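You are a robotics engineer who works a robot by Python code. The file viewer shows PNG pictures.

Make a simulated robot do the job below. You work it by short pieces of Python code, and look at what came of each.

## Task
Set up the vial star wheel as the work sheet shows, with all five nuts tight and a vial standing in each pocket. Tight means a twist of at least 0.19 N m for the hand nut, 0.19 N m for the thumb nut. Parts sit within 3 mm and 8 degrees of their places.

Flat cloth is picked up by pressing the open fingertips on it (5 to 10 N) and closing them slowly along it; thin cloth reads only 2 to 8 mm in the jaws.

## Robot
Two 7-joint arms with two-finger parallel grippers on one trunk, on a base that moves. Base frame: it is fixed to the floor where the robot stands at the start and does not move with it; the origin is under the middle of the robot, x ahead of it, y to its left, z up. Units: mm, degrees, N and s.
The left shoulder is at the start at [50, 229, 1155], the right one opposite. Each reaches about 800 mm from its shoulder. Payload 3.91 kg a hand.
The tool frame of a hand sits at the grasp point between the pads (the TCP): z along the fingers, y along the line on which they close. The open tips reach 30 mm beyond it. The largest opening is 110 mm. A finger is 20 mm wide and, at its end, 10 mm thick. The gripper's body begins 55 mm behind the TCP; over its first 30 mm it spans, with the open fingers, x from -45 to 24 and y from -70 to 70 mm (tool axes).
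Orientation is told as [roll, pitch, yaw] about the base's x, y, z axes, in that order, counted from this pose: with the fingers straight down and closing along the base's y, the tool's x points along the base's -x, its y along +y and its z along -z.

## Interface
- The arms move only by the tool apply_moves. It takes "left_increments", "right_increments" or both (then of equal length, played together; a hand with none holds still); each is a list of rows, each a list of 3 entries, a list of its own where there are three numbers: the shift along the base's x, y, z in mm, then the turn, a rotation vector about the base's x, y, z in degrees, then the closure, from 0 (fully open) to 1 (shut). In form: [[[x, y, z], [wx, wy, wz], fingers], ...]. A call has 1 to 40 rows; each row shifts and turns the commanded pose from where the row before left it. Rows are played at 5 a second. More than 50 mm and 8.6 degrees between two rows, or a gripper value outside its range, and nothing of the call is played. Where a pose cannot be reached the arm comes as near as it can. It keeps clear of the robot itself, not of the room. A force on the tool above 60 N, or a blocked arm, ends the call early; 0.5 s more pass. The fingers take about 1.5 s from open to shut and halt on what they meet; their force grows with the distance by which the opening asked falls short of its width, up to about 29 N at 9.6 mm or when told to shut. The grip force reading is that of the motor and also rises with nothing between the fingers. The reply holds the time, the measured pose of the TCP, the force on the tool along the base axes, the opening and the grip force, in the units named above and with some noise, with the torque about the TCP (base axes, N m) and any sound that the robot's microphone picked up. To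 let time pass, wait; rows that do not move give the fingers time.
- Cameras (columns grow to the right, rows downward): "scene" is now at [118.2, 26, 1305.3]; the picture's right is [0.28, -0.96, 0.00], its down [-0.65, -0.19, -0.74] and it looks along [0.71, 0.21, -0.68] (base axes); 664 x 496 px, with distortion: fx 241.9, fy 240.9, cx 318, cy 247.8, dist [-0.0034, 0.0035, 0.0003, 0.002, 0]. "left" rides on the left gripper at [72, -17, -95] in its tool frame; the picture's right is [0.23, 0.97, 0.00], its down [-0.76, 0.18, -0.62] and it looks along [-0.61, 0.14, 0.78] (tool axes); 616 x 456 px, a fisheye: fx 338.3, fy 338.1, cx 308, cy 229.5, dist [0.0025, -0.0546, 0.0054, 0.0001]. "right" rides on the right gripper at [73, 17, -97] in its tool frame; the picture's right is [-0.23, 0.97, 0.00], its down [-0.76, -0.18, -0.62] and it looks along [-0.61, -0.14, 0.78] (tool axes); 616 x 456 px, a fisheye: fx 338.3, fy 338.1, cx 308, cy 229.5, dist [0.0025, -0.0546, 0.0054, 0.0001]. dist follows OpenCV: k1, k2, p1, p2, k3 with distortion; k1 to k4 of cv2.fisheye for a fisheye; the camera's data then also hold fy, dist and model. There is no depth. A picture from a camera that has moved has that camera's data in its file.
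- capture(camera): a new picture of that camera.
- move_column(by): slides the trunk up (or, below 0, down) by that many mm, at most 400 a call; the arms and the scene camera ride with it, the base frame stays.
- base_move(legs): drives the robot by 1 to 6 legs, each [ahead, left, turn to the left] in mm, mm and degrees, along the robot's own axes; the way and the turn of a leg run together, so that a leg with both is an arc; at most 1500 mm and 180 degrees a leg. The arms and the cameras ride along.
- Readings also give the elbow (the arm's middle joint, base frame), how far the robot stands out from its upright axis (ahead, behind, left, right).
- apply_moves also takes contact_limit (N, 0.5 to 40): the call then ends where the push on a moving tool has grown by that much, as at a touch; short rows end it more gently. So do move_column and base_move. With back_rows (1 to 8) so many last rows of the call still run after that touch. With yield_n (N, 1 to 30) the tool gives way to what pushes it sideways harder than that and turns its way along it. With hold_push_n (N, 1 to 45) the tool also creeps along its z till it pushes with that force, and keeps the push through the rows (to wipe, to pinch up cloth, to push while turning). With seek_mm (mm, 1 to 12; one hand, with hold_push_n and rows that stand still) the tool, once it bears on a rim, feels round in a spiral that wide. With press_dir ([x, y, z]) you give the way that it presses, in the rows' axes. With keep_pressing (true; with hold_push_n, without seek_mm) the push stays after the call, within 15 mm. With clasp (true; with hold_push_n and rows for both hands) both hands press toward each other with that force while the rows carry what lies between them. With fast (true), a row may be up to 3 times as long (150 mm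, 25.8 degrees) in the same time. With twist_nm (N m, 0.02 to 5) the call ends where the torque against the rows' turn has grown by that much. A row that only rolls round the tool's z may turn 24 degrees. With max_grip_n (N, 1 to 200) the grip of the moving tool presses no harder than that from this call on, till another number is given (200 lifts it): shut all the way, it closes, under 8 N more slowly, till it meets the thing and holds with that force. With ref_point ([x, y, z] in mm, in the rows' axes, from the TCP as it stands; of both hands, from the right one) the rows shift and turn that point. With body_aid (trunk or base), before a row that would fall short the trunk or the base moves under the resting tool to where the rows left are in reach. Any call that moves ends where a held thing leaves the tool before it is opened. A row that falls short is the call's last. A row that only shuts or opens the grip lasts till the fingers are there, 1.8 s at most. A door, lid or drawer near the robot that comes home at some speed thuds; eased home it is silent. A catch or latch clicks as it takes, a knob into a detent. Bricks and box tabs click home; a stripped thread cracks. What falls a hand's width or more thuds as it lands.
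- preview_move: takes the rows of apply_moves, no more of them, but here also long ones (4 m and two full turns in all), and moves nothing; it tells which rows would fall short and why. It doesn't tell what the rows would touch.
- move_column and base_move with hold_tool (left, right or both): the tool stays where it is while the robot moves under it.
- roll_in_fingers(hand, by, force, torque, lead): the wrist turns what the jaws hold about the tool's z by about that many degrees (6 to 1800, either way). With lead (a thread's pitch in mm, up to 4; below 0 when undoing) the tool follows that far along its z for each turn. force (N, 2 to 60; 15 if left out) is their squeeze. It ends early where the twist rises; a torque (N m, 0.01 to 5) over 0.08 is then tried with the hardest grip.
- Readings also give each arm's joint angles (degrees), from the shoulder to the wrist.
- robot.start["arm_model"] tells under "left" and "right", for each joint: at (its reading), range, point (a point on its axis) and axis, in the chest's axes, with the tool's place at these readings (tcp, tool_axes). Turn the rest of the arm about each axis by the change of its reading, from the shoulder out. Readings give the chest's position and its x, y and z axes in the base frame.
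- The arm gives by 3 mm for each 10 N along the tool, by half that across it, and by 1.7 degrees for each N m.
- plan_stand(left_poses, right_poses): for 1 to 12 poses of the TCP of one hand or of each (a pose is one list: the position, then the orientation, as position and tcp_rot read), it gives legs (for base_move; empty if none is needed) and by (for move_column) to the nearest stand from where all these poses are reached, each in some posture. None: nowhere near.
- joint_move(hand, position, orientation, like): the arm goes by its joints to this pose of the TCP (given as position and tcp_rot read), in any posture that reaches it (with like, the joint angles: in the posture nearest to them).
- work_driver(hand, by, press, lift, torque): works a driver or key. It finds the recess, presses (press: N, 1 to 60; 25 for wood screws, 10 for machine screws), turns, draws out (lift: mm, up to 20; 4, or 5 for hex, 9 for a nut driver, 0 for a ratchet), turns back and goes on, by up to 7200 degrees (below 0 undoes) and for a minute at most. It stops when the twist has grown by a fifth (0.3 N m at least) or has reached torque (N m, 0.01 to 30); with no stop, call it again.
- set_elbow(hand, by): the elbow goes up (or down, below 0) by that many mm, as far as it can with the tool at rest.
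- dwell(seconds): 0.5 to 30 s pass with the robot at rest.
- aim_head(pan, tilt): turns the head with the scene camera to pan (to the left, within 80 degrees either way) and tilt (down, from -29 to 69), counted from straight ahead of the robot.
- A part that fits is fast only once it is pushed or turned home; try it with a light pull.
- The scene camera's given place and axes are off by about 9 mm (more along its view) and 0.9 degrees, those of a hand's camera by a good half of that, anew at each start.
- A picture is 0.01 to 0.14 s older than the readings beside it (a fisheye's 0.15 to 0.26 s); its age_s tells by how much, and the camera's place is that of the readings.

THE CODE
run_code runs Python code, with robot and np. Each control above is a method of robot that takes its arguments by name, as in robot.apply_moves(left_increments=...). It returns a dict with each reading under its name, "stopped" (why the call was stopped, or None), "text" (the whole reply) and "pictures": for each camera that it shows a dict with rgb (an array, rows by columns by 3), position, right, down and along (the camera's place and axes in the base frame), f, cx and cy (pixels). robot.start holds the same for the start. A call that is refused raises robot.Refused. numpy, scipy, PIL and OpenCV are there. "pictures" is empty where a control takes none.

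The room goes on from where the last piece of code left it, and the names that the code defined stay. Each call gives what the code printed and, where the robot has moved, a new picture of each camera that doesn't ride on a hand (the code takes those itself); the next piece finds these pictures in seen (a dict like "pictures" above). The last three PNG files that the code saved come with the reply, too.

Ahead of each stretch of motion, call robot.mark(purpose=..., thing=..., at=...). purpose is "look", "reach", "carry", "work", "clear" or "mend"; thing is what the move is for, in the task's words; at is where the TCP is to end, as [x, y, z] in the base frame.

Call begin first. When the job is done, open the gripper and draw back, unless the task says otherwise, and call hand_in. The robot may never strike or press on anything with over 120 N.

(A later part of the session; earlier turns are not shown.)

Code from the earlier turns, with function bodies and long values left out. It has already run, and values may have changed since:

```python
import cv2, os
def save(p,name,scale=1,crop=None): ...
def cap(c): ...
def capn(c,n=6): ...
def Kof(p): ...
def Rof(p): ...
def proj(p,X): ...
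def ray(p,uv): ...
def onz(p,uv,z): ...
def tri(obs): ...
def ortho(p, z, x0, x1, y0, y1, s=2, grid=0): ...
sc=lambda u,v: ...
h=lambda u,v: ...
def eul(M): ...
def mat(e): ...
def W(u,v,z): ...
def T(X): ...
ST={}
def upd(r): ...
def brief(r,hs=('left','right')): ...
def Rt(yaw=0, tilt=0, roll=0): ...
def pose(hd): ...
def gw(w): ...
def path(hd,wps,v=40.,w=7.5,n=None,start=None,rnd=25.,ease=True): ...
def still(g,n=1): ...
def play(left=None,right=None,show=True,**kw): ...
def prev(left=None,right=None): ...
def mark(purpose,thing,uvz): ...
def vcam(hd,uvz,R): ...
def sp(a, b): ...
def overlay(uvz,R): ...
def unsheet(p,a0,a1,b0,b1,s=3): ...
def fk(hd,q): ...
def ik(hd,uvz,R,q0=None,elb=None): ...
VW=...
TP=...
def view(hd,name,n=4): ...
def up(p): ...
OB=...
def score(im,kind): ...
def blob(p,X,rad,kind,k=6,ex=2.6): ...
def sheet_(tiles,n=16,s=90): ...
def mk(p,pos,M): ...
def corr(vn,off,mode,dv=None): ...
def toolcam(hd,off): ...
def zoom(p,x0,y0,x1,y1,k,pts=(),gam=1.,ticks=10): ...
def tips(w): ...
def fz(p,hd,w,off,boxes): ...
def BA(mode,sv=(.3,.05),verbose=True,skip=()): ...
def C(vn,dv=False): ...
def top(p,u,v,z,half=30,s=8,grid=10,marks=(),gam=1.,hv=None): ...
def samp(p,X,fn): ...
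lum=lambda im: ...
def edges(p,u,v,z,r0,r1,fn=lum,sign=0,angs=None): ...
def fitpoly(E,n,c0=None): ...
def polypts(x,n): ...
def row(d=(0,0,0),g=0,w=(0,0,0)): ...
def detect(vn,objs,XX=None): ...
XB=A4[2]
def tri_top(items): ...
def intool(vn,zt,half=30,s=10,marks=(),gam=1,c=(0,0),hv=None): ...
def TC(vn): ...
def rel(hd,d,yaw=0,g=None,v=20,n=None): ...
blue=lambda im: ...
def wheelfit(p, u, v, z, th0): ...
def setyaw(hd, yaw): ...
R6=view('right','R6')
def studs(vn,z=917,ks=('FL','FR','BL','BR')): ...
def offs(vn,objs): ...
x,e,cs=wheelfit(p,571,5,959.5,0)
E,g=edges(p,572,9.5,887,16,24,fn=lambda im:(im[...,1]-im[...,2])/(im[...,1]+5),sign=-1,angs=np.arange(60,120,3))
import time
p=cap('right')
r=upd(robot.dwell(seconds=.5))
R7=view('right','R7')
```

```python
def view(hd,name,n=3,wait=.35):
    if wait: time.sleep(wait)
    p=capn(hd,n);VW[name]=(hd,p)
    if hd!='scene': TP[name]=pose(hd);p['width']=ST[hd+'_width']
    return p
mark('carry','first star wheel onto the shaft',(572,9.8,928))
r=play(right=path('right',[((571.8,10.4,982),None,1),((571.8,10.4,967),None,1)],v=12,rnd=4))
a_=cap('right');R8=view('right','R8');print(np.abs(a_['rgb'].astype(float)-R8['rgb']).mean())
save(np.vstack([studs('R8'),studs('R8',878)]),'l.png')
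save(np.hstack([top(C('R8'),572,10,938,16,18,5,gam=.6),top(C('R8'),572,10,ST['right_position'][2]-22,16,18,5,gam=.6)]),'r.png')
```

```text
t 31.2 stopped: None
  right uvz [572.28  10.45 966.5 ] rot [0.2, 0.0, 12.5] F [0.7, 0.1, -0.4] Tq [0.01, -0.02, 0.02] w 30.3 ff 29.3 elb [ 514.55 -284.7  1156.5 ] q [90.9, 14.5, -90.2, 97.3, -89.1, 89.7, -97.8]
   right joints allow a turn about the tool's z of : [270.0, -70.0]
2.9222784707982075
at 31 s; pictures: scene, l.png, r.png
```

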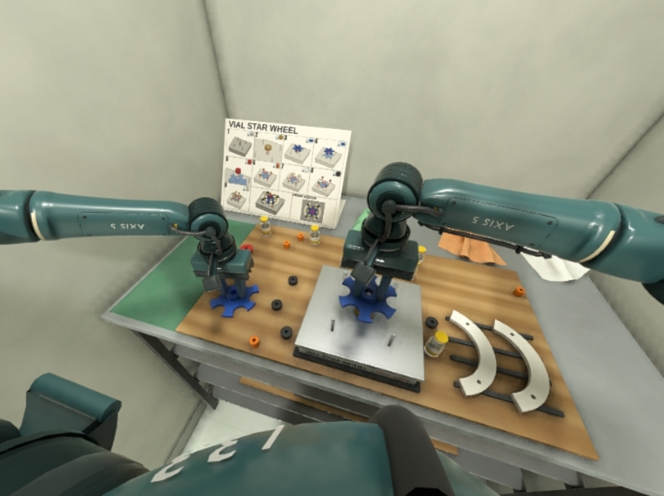

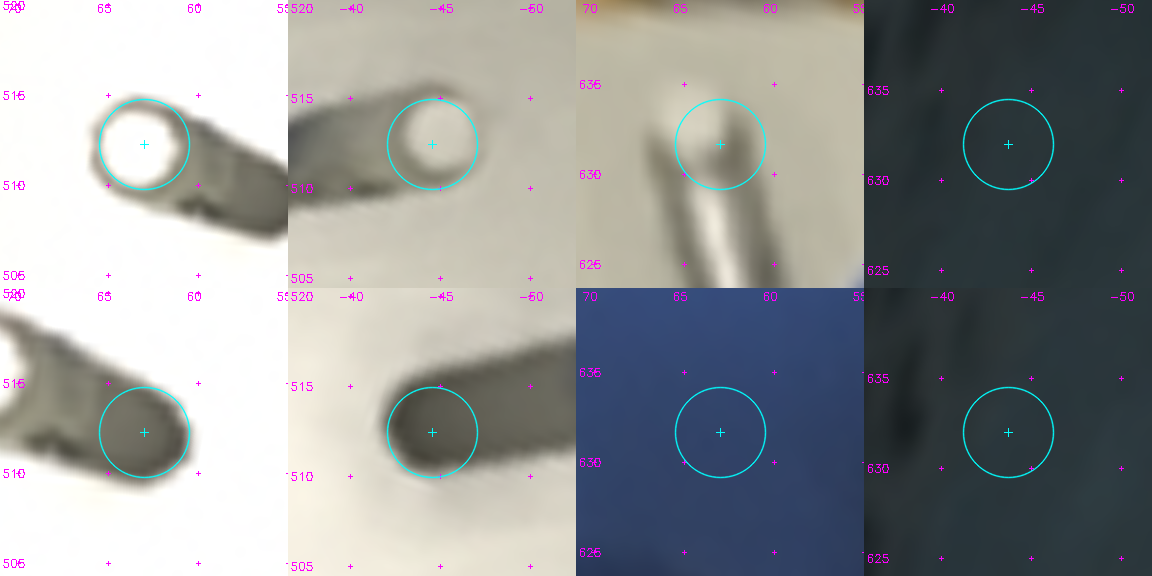

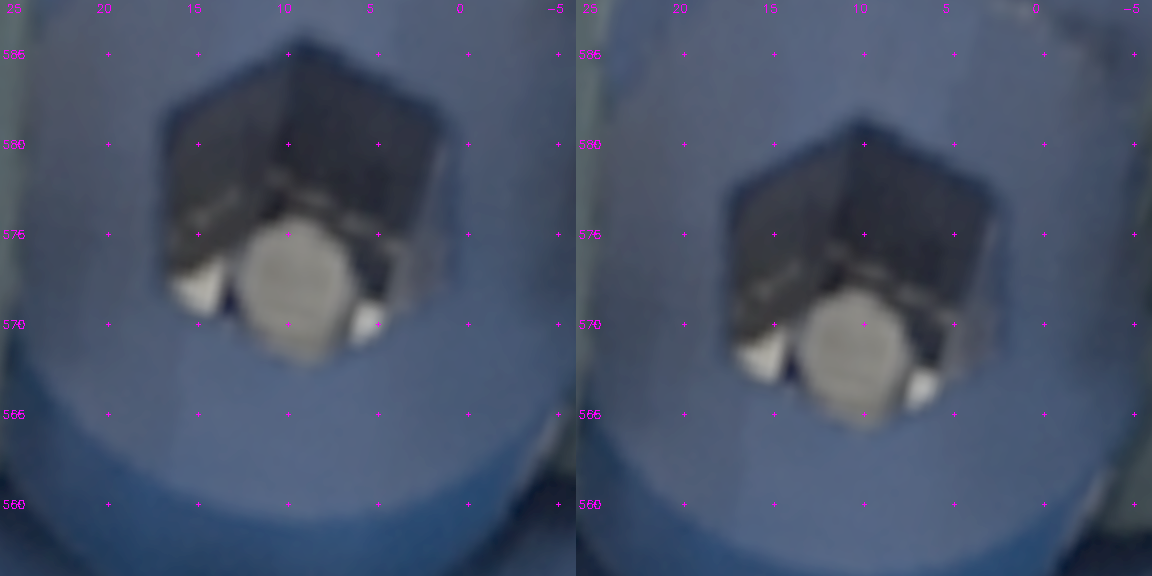

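```python
r=play(right=[row((-.5,-.35,-1),1),row((0,0,-2),1)]+[row((0,0,-3),1)]*2+[row((0,0,-5),1)]*7,contact_limit=7)
R9=view('right','R9');save(R9,'r.png',2)
```

```text
t 34.1 stopped: stopped in row 11 (right hand): the force on the tool changed by as much as was asked; the commanded pose now lies on the row's line, as far along as the tool got
  right uvz [571.25   9.44 928.5 ] rot [0.0, 0.0, 12.5] F [0.7, 0.1, 0.7] Tq [0.0, -0.01, 0.01] w 30.2 ff 29.0 elb [ 512.53 -284.58 1139.4 ] q [87.5, 14.4, -93.1, 97.0, -92.9, 86.6, -97.8]
   right joints allow a turn about the tool's z of : [270.0, -70.0]
   stopped in row 11 (right hand) : the force on the tool changed by as much as was asked; the commanded pose now lies on the row's line, as far along as the tool got
at 34 s; pictures: scene, r.png
```

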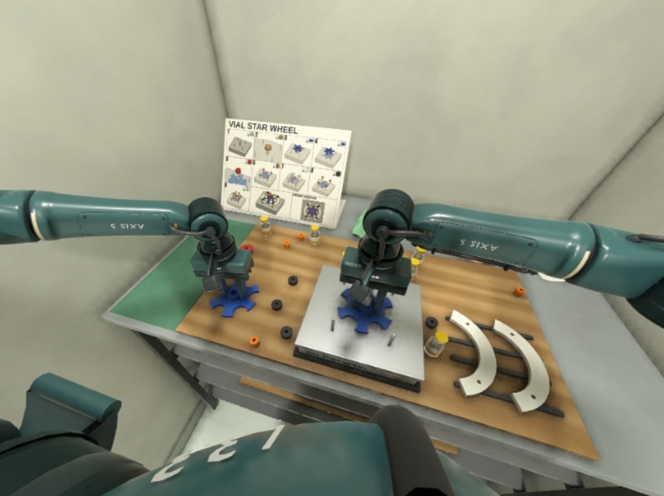

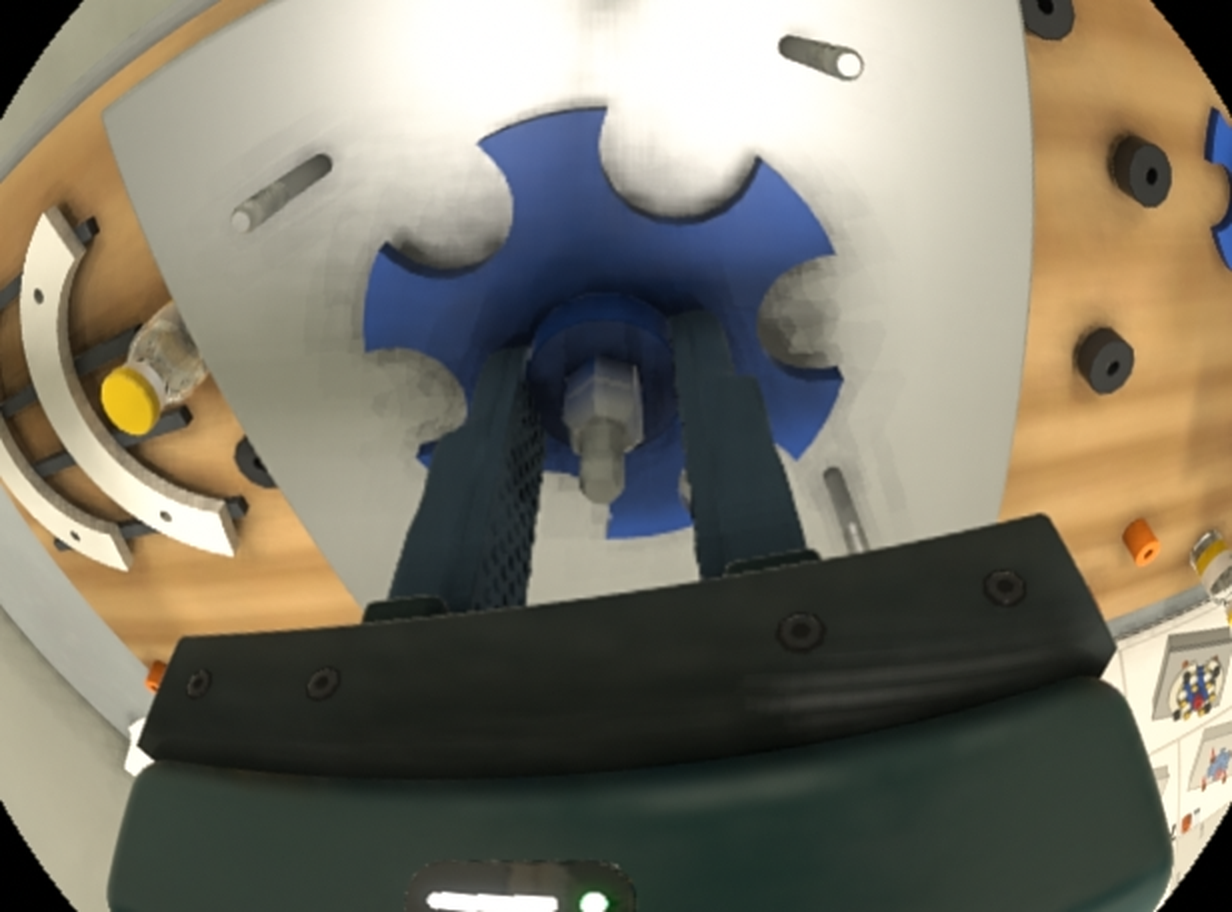

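```python
mark('clear','first star wheel',(572,10,985))
r=play(right=still(gw(48)),show=False)
mark('carry','second star wheel onto the shaft',(571.8,9.5,946))
rr=path('right',[((571.3,9.4,985),None,None),((690,-230,990),Rt(-15),None),((761.4,-345.2,900),Rt(-25),gw(40))],v=42)
l=still(1,3)+path('left',[((556,308,950),None,1),((565,170,997),Rt(6),1),((571.8,9.5,992),Rt(.7),1)],v=36)
print(len(l),len(rr));prev(l,rr)
r=play(l,rr)
L14=view('left','L14');R10=view('right','R10')
save(L14,'l.png',2);save(R10,'r.png',2);save(np.vstack([studs('L14'),studs('L14',878)]),'s.png')
```

```text
16 14
every row is in reach
t 38.5 stopped: None
  left uvz [571.71   8.73 992.9 ] rot [0.0, 0.0, 13.0] F [-0.2, 0.0, -0.3] Tq [-0.03, 0.0, 0.01] w 30.4 ff 29.2 elb [ 505.21  299.51 1217.4 ] q [103.5, 16.4, -99.9, 99.2, -78.0, 82.2, -98.0]
  right uvz [ 761.39 -344.63  898.1 ] rot [0.1, 0.0, -12.9] F [0.7, -0.2, 0.0] Tq [0.0, -0.03, 0.01] w 40.3 ff 0.1 elb [ 469.85 -397.37 1125.3 ] q [84.1, 36.8, -91.5, 50.6, -90.5, 83.0, -141.4]
   left joints allow a turn about the tool's z of : [70.0, -300.0]
   right joints allow a turn about the tool's z of : [310.0, -30.0]
at 39 s; pictures: scene, l.png, r.png, s.png
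```

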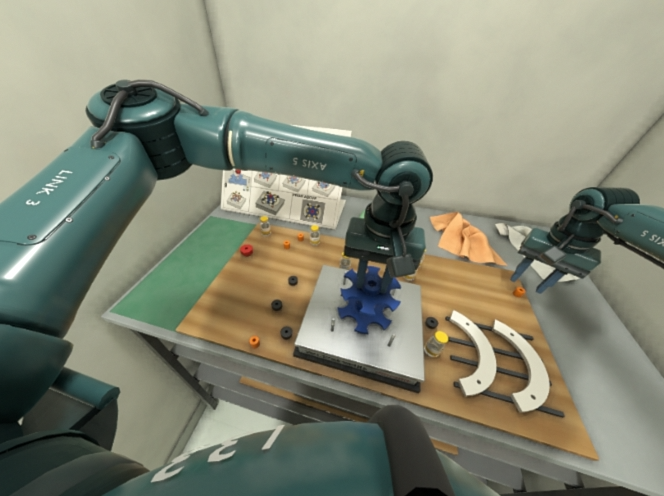

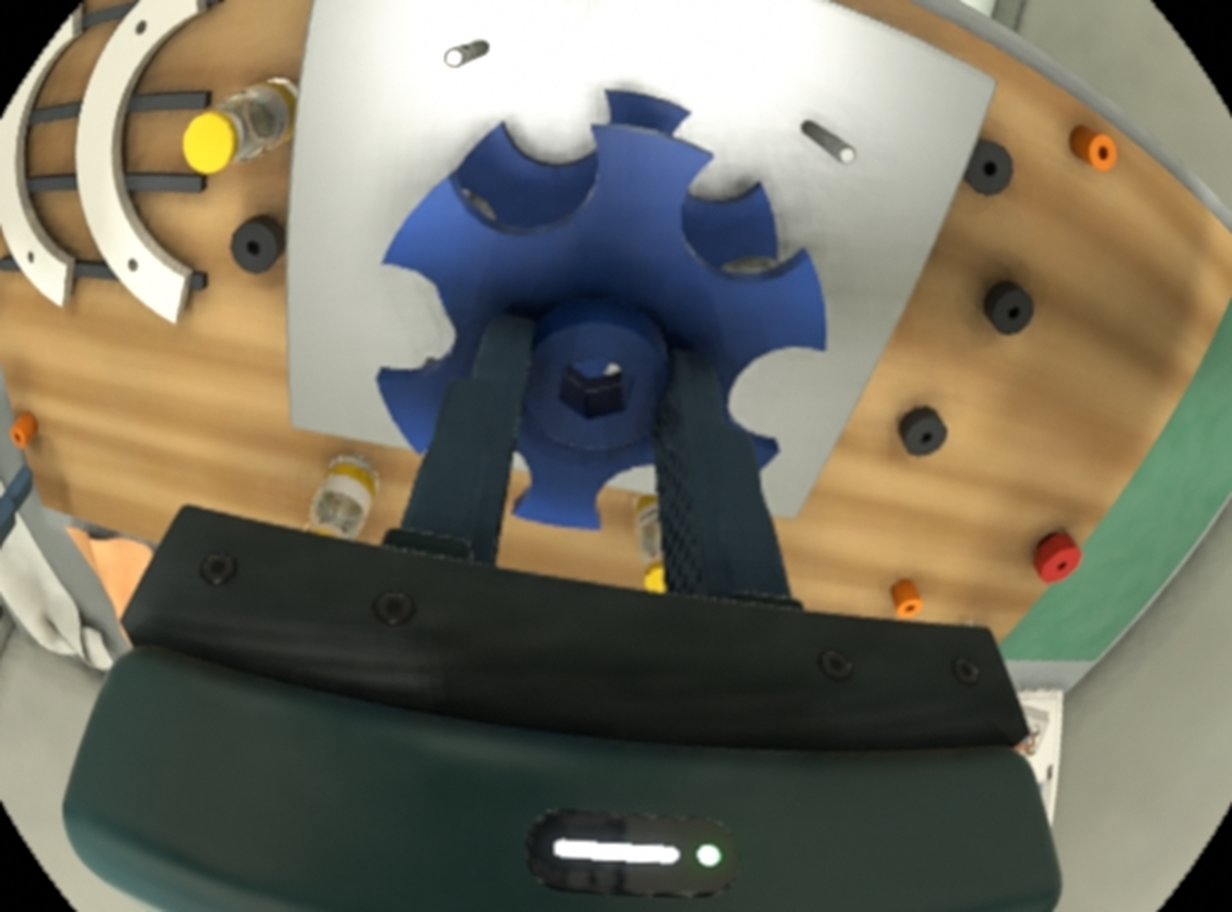

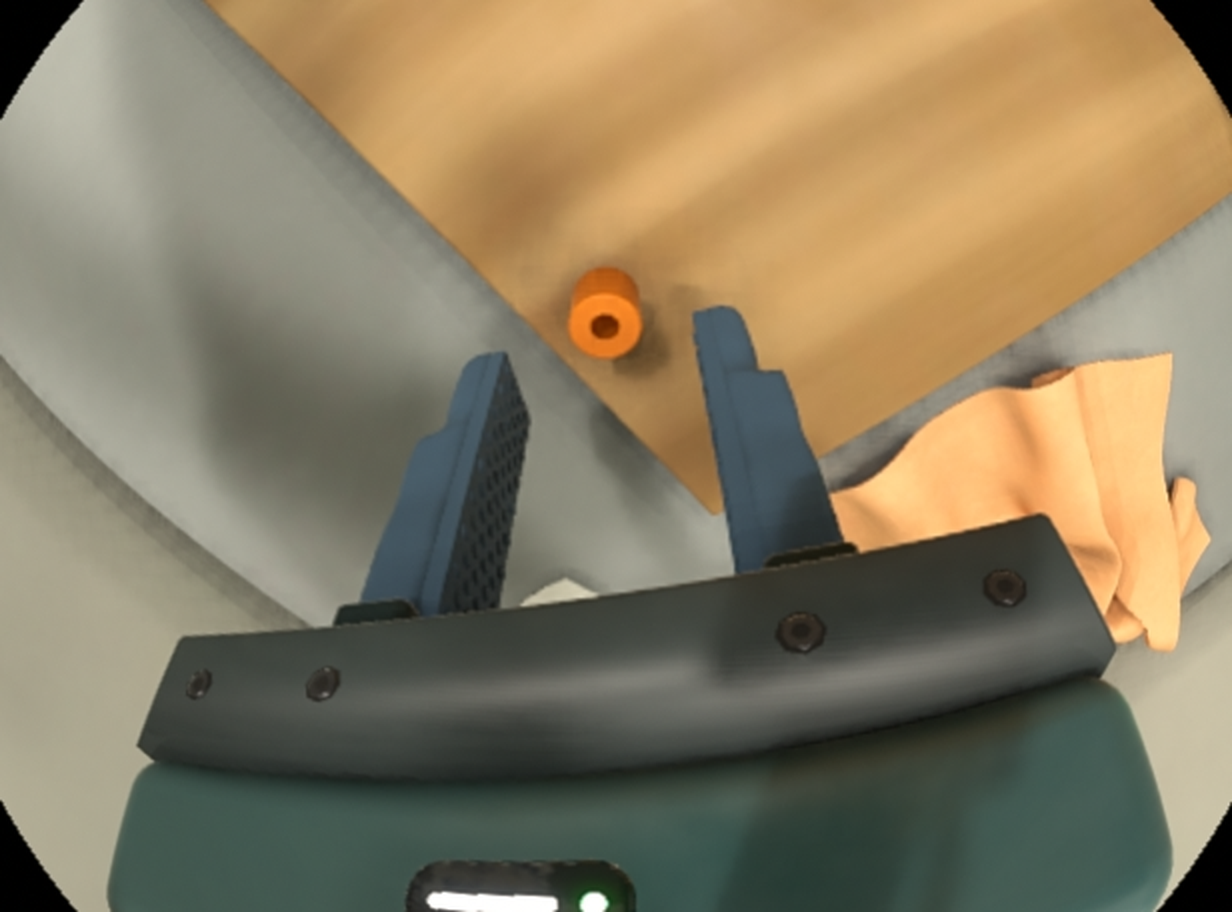

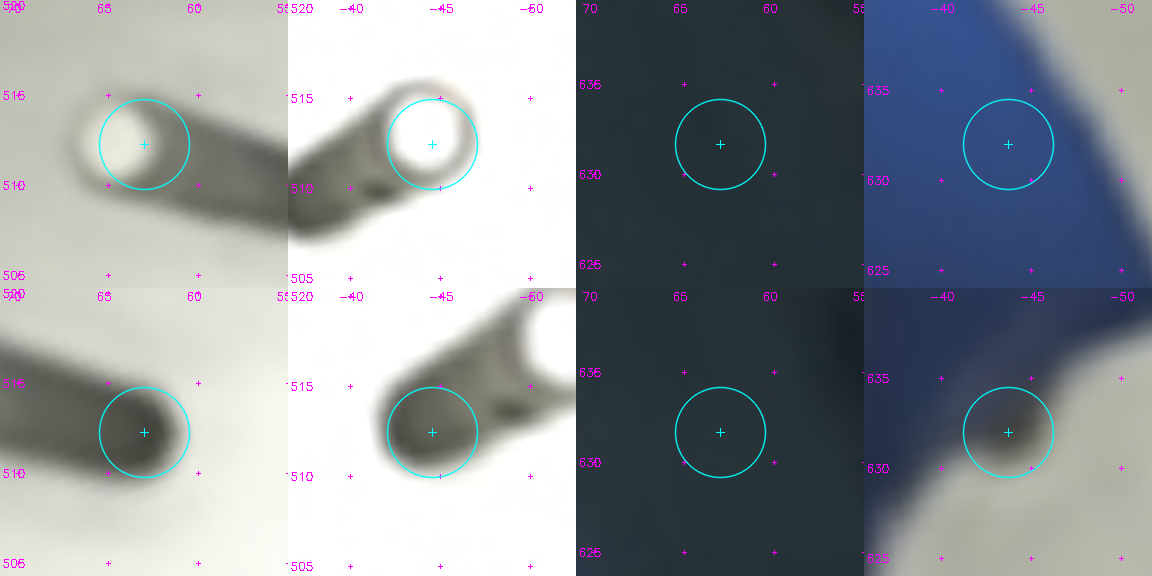

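```python
def holefit(p,u,v,z,r0=1.6,r1=4.8,it=3,angs=None,fn=lum,sign=1):
    for _ in range(it):
        E,g=edges(p,u,v,z,r0,r1,fn=fn,sign=sign,angs=angs);x,e=fitpoly(E,0,(u,v));u,v=x[:2]
    return x[:3],round(e,2)
def findhole(p,u,v,z,rad=3,rng=6):
    # darkest disc against its rim near (u,v)
    s=5;im=lum(top(p,u,v,z,rng+rad*2,s,0).astype(float));yy,xx=np.mgrid[-int(rad*2*s):int(rad*2*s)+1,-int(rad*2*s):int(rad*2*s)+1];rr=np.hypot(xx,yy)/s
    k=((rr>rad*1.15)&(rr<rad*1.9))*1.;k/=k.sum();k2=(rr<rad*.9)*1.;k-=k2/k2.sum()
    sc_=cv2.matchTemplate(np.log(im+10).astype(np.float32),k.astype(np.float32),cv2.TM_CCORR);i,j=np.unravel_index(sc_.argmax(),sc_.shape);o=k.shape[0]//2
    return u+rng+rad*2-(i+o+.5)/s,v+rng+rad*2-(j+o+.5)/s
p=C('R10');c=findhole(p,761.4,-345.2,847);x,e=holefit(p,*c,847);print(c,x,e)
save(np.hstack([top(p,761.4,-345.2,847,20,15,5,marks=[x,(x[0],x[1],8)]),top(p,761.4,-345.2,829,20,15,5,marks=[(x[0],x[1],8)])]),'r.png')
```

```text
(np.float64(761.1), np.float64(-345.5)) [ 761.36 -345.54    3.47] 0.07
at 39 s; pictures: r.png
```

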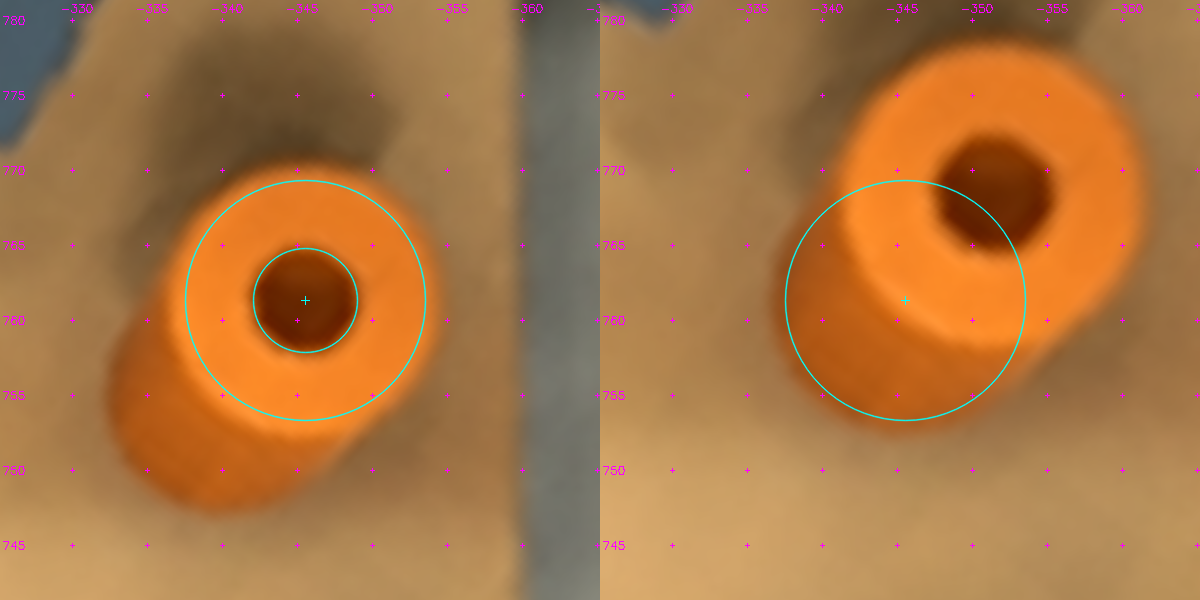

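```python
l=path('left',[((571.9,10.0,981),Rt(.7),1),((571.9,10.0,967.5),None,1)],v=12,rnd=4)
rr=path('right',[((761.4,-345.5,866),None,gw(32))],v=12)
r=play(l,rr)
L15=view('left','L15');R11=view('right','R11',wait=0)
p=C('R11');x,e=holefit(p,*findhole(p,761.4,-345.5,847),847);print('sp4',x,e)
save(np.hstack([top(C('L15'),572,10,938,16,18,5,gam=.6),top(C('L15'),572,10,ST['left_position'][2]-22.6,16,18,5,gam=.6)]),'l.png')
save(np.vstack([studs('L15',918),studs('L15',878)]),'s.png')
```

```text
t 40.2 stopped: None
  left uvz [572.82  10.12 967.2 ] rot [0.0, 0.0, 12.5] F [0.2, -0.2, 0.1] Tq [0.04, 0.02, 0.0] w 30.4 ff 29.1 elb [ 507.77  300.49 1205.9 ] q [101.0, 16.4, -101.6, 99.5, -80.8, 80.0, -98.1]
  right uvz [ 761.33 -346.36  867.  ] rot [0.1, 0.1, -12.9] F [-0.9, 0.6, 0.3] Tq [-0.03, 0.0, 0.0] w 32.0 ff 0.0 elb [ 467.75 -389.46 1109.4 ] q [80.9, 35.5, -91.7, 48.0, -90.8, 79.8, -142.5]
   left joints allow a turn about the tool's z of : [70.0, -300.0]
   right joints allow a turn about the tool's z of : [310.0, -30.0]
sp4 [ 761.44 -347.49    3.5 ] 0.05
at 40 s; pictures: scene, l.png, s.png
```

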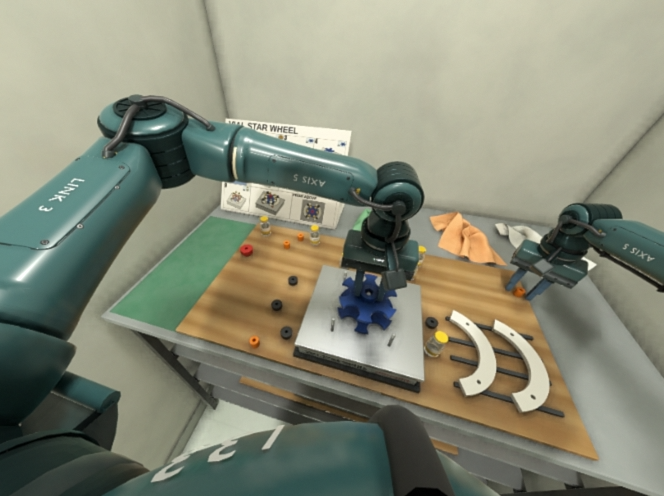

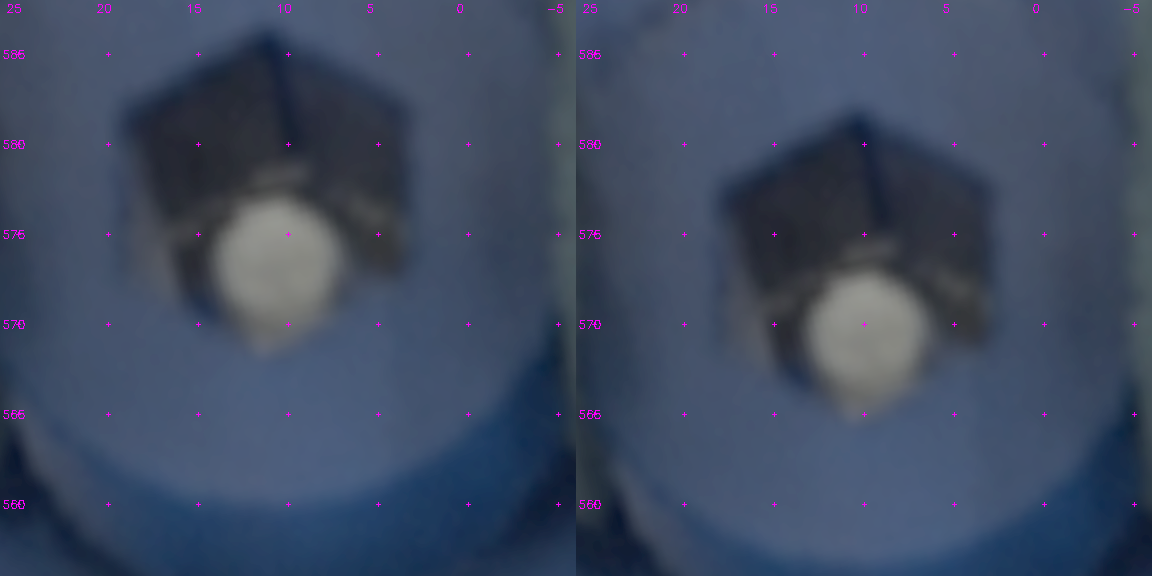

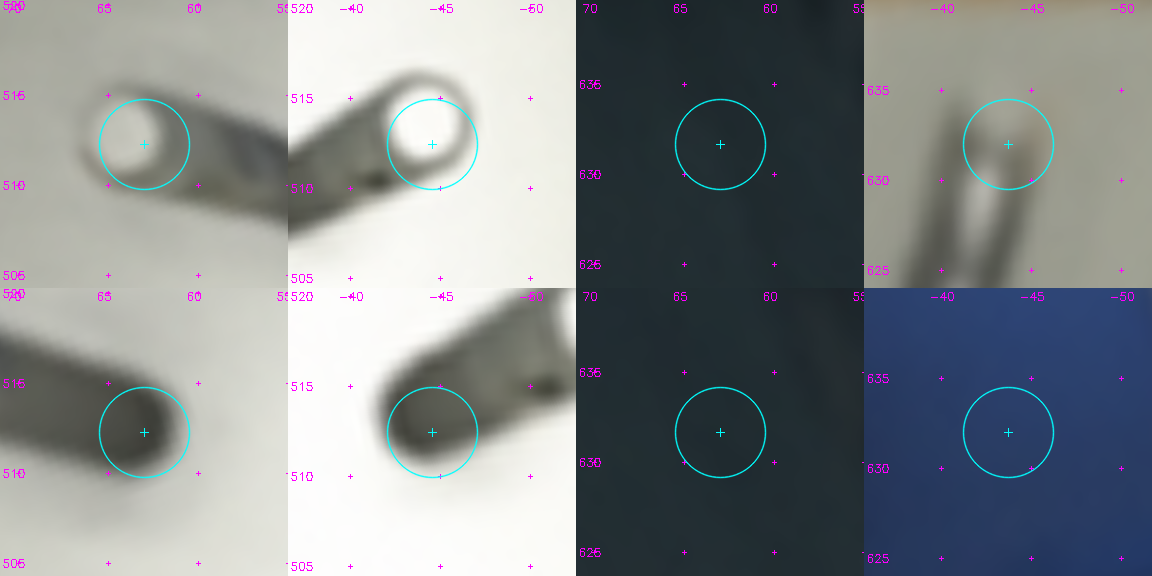

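```python
r=play(left=[row((0,.15,-2),1)]+[row((0,0,-3),1)]*2+[row((0,0,-4),1)]*4,contact_limit=7)
L16=view('left','L16');save(L16,'l.png',2)
p=C('L16');save(np.hstack([top(p,698,352.7,849,25,10,10),top(C('L5'),698,352.7,849,25,10,10),top(C('L4'),698,352.7,849,25,10,10)]),'s.png')
```

```text
t 42.4 stopped: stopped in row 7 (left hand): the force on the tool changed by as much as was asked; the commanded pose now lies on the row's line, as far along as the tool got
  left uvz [570.36  10.55 947.6 ] rot [0.0, 0.0, 12.5] F [0.2, 0.0, -0.3] Tq [0.01, 0.03, 0.0] w 30.4 ff 28.9 elb [ 509.28  297.01 1193.3 ] q [99.2, 16.1, -102.9, 99.5, -82.9, 78.5, -97.6]
   left joints allow a turn about the tool's z of : [70.0, -300.0]
   stopped in row 7 (left hand) : the force on the tool changed by as much as was asked; the commanded pose now lies on the row's line, as far along as the tool got
at 42 s; pictures: scene, l.png, s.png
```

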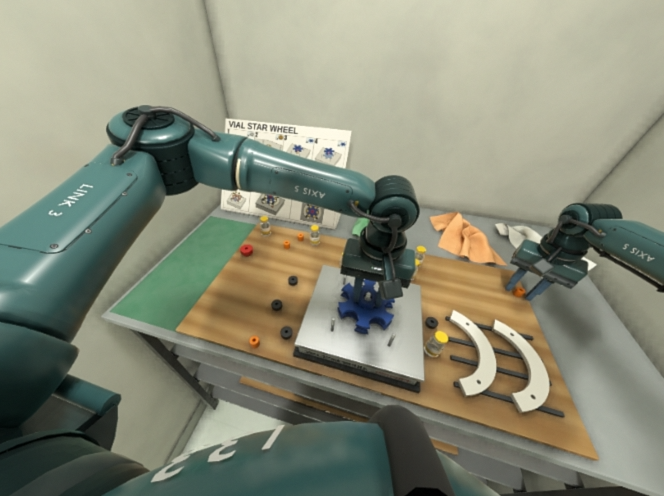

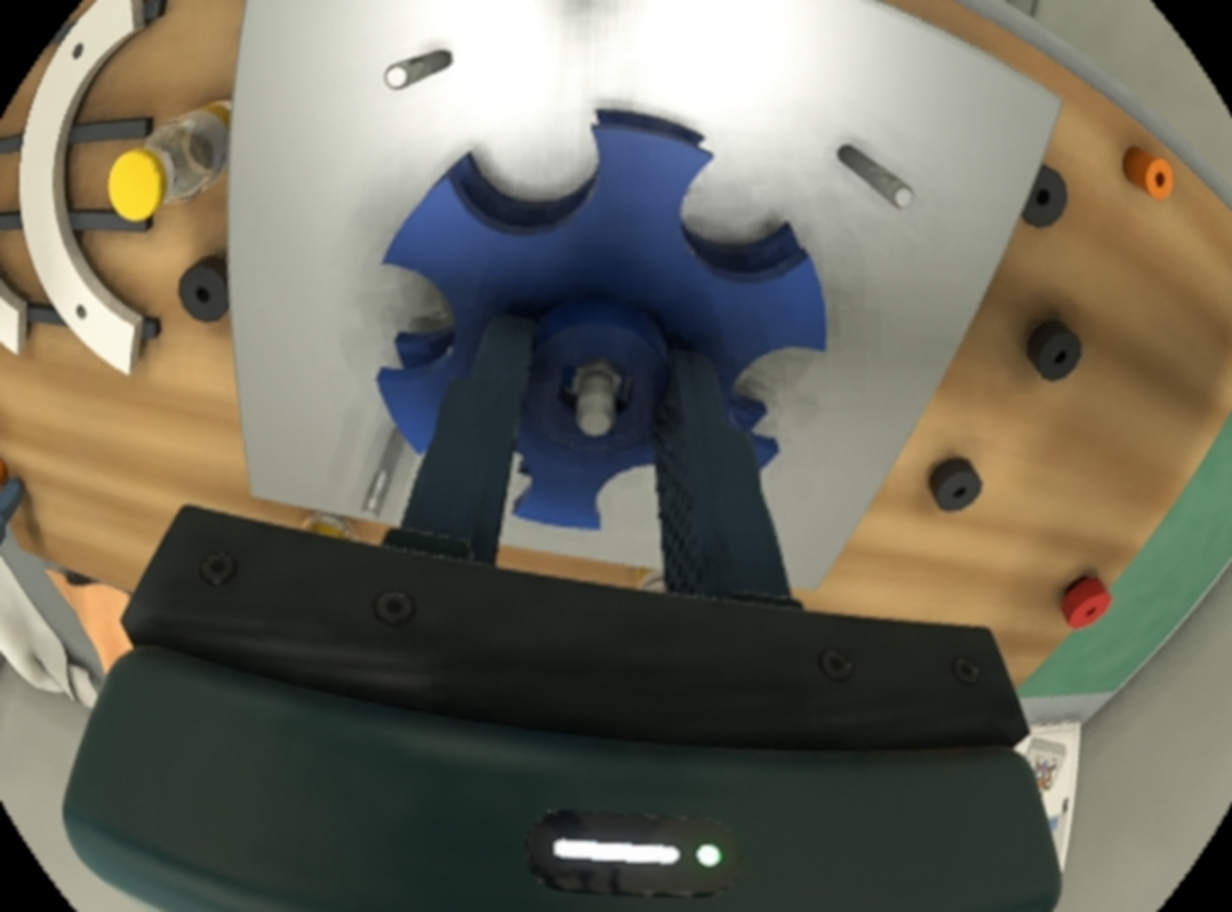

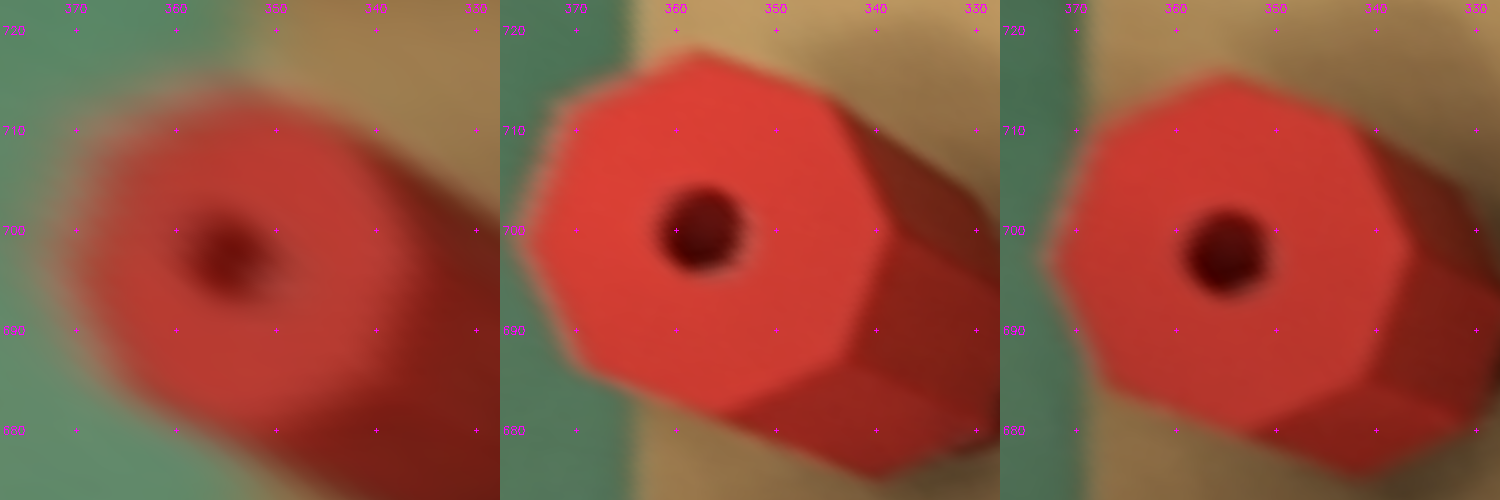

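```python
mark('clear','second star wheel',(571,10,990))
r=play(left=still(gw(48)),right=[row((.1,-.8,0),1)],show=False)
mark('reach','red hand nut',(697,353,868))
l=path('left',[((571,10.5,988),Rt(6),None),((670,290,975),Rt(85),None),((697,353,912),Rt(114.5),gw(54))],v=42,w=7.8)
print(len(l));prev(l)
r=play(l,still(1.0,len(l)))
L17=view('left','L17');save(L17,'l.png',2)
p=C('L17');x,e=holefit(p,*findhole(p,697,353,851,4),851,2.5,6);print(x,e)
redf=lambda im:(im[...,0]-im[...,1])/(im[...,0]+im[...,1]+10)
save(np.hstack([top(p,697,353,851,26,11,5,marks=[x,polypts([x[0],x[1],16.6,24.5],8)]),top(p,697,353,829,26,11,5,marks=[polypts([x[0],x[1],16.6,24.5],8)])]),'s.png')
```

```text
17
every row is in reach
t 47.3 stopped: None
  left uvz [698.63 352.86 913.1 ] rot [-0.2, 0.0, 126.7] F [0.2, 0.3, 0.6] Tq [-0.01, 0.03, -0.01] w 54.3 ff 0.0 elb [ 422.73  455.46 1171.4 ] q [96.8, 50.0, -110.5, 76.2, -81.9, 76.1, -40.8]
  right uvz [ 762.23 -346.45  865.6 ] rot [0.1, 0.1, -12.9] F [-0.3, 0.7, -0.2] Tq [-0.02, -0.01, -0.01] w 17.1 ff 28.8 elb [ 467.75 -388.95 1106.9 ] q [80.9, 35.5, -91.7, 47.8, -90.8, 79.7, -142.8]
   left joints allow a turn about the tool's z of : [130.0, -210.0]
   right joints allow a turn about the tool's z of : [310.0, -30.0]
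[696.82 353.61   4.29] 0.06
at 47 s; pictures: scene, l.png, s.png
```

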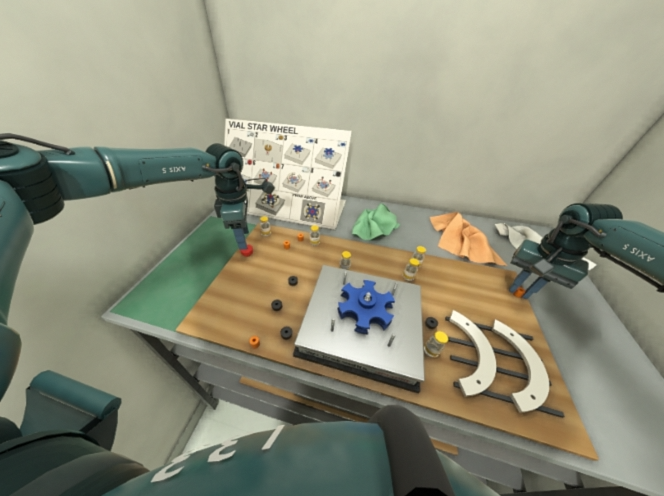

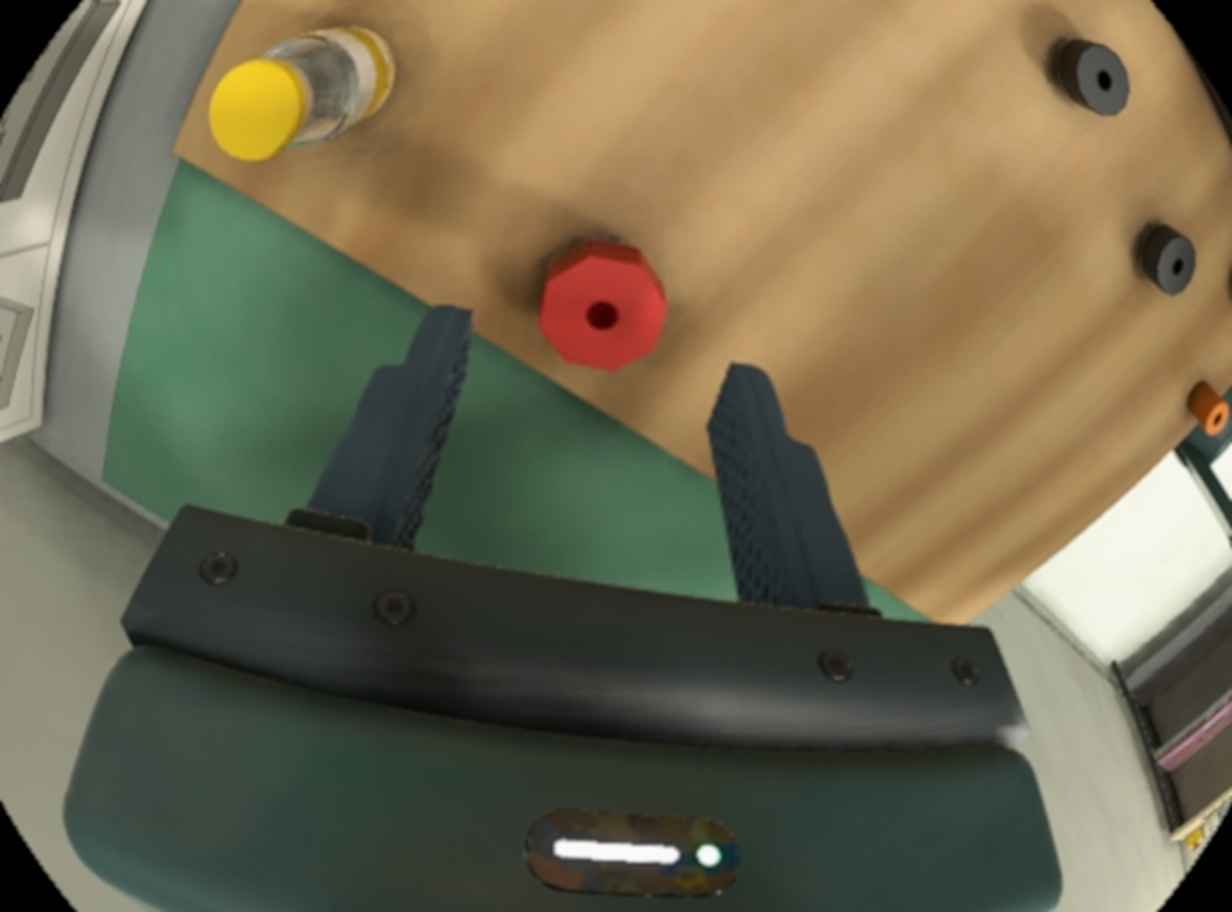

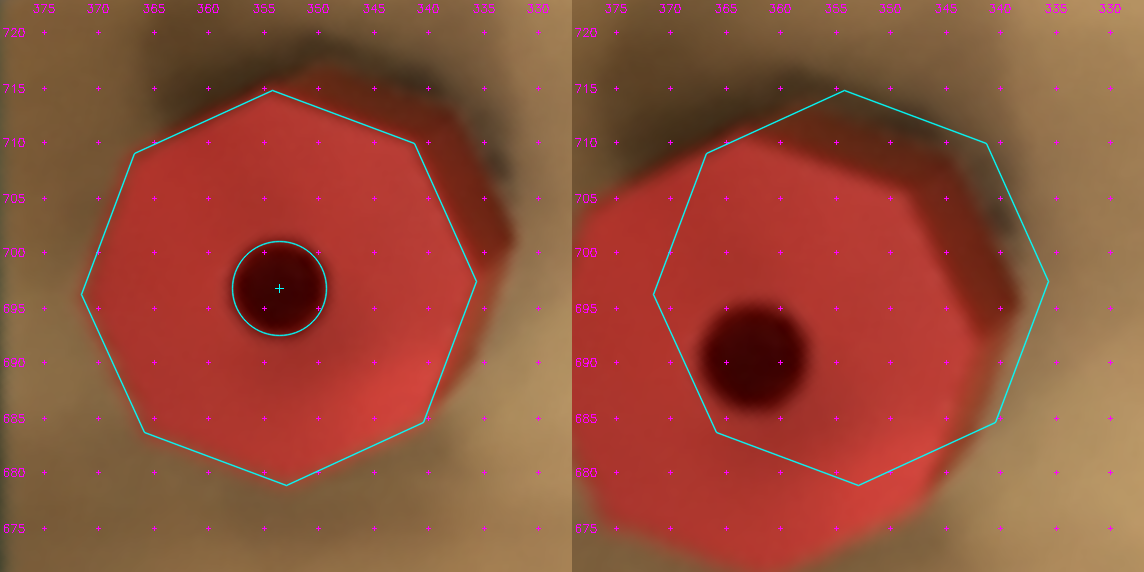

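```python
r=play(left=path('left',[((697.1,353.2,868),Rt(114.5),gw(46))],v=14))
L18=view('left','L18');p=C('L18');x,e=holefit(p,*findhole(p,697,353,852,4),852,2.5,6);print(x,e)
P=T(pose('left')[0]);d=x[:2]-P[:2];print(d)
if np.hypot(*d)<2.5 and e<.2:
    r=play(left=still(1.0))
    L19=view('left','L19');q=TC('L19');zt=ST['left_position'][2]-852
    xn,e=holefit(q,*findhole(q,0,0,-zt,4),-zt,2.5,6);print('in tool',xn,e,zt)
    save(intool('L19',zt,25,12,marks=[xn,polypts([xn[0],xn[1],16.6,0],8)]),'l.png')
```

```text
t 48.6 stopped: None
  left uvz [695.63 353.19 867.5 ] rot [-0.1, 0.0, 126.3] F [-0.2, 0.3, -0.2] Tq [-0.03, 0.0, 0.0] w 46.3 ff 0.0 elb [ 430.16  450.   1153.9 ] q [92.8, 48.6, -113.0, 74.4, -82.4, 70.4, -41.5]
   left joints allow a turn about the tool's z of : [130.0, -210.0]
[695.75 353.53   4.21] 0.05
[0.11 0.34]
t 49.4 stopped: None
  left uvz [695.49 353.01 867.5 ] rot [0.1, 0.1, 126.2] F [-0.8, 0.6, -0.1] Tq [-0.04, 0.0, -0.04] w 32.5 ff 28.3 elb [ 431.73  452.12 1156.8 ] q [92.7, 48.5, -112.9, 74.1, -82.1, 70.6, -41.8]
   left_mean force : [0.04, 0.03, -0.02]
   right_mean force : [-0.08, 0.06, 0.02]
   left joints allow a turn about the tool's z of : [130.0, -210.0]
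in tool [0.95 0.38 4.25] 0.05 15.5
at 49 s; pictures: scene, l.png
```

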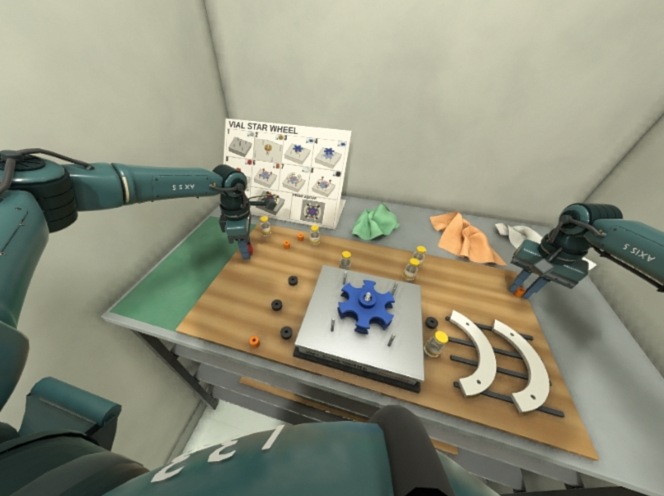

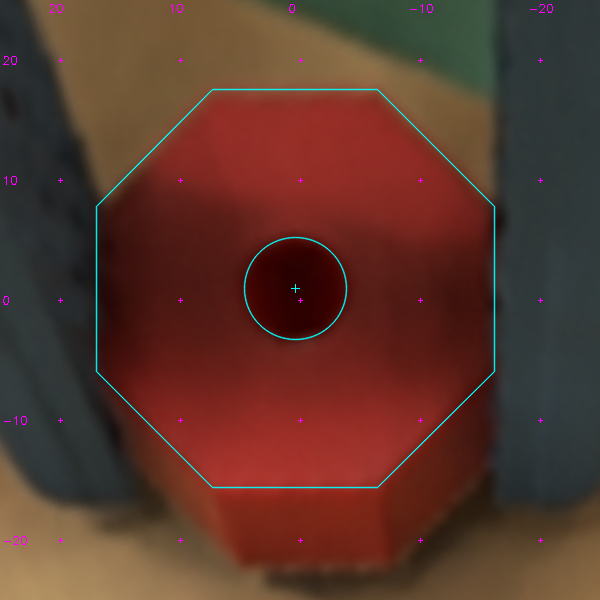

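```python
mark('carry','red hand nut onto the shaft',(572,10,977))
l=path('left',[((694,351,935),Rt(125),1),((610,110,1018),Rt(190),1),((573,10.6,1015),Rt(215),1)],v=40,w=7.8)
print(len(l));prev(l)
r=play(l)
L20=view('left','L20');save(L20,'l.png',2)
save(np.vstack([studs('L20',918),studs('L20',878)]),'s.png')
save(np.hstack([top(C('L20'),572,10,938,16,18,5,gam=.7),intool('L20',15.5,24,12,marks=[xn,polypts([xn[0],xn[1],16.6,0],8)])]),'r.png')
```

```text
15
every row is in reach
t 52.8 stopped: None
  left uvz [ 574.46   10.6  1015.3 ] rot [0.2, -0.3, -132.9] F [0.4, -0.1, -0.2] Tq [-0.04, 0.0, 0.02] w 32.5 ff 29.4 elb [ 489.01  291.6  1270.2 ] q [114.0, 14.9, -108.1, 98.3, -67.9, 75.8, 112.2]
   left joints allow a turn about the tool's z of : [280.0, -90.0]
at 53 s; pictures: scene, l.png, s.png, r.png
```

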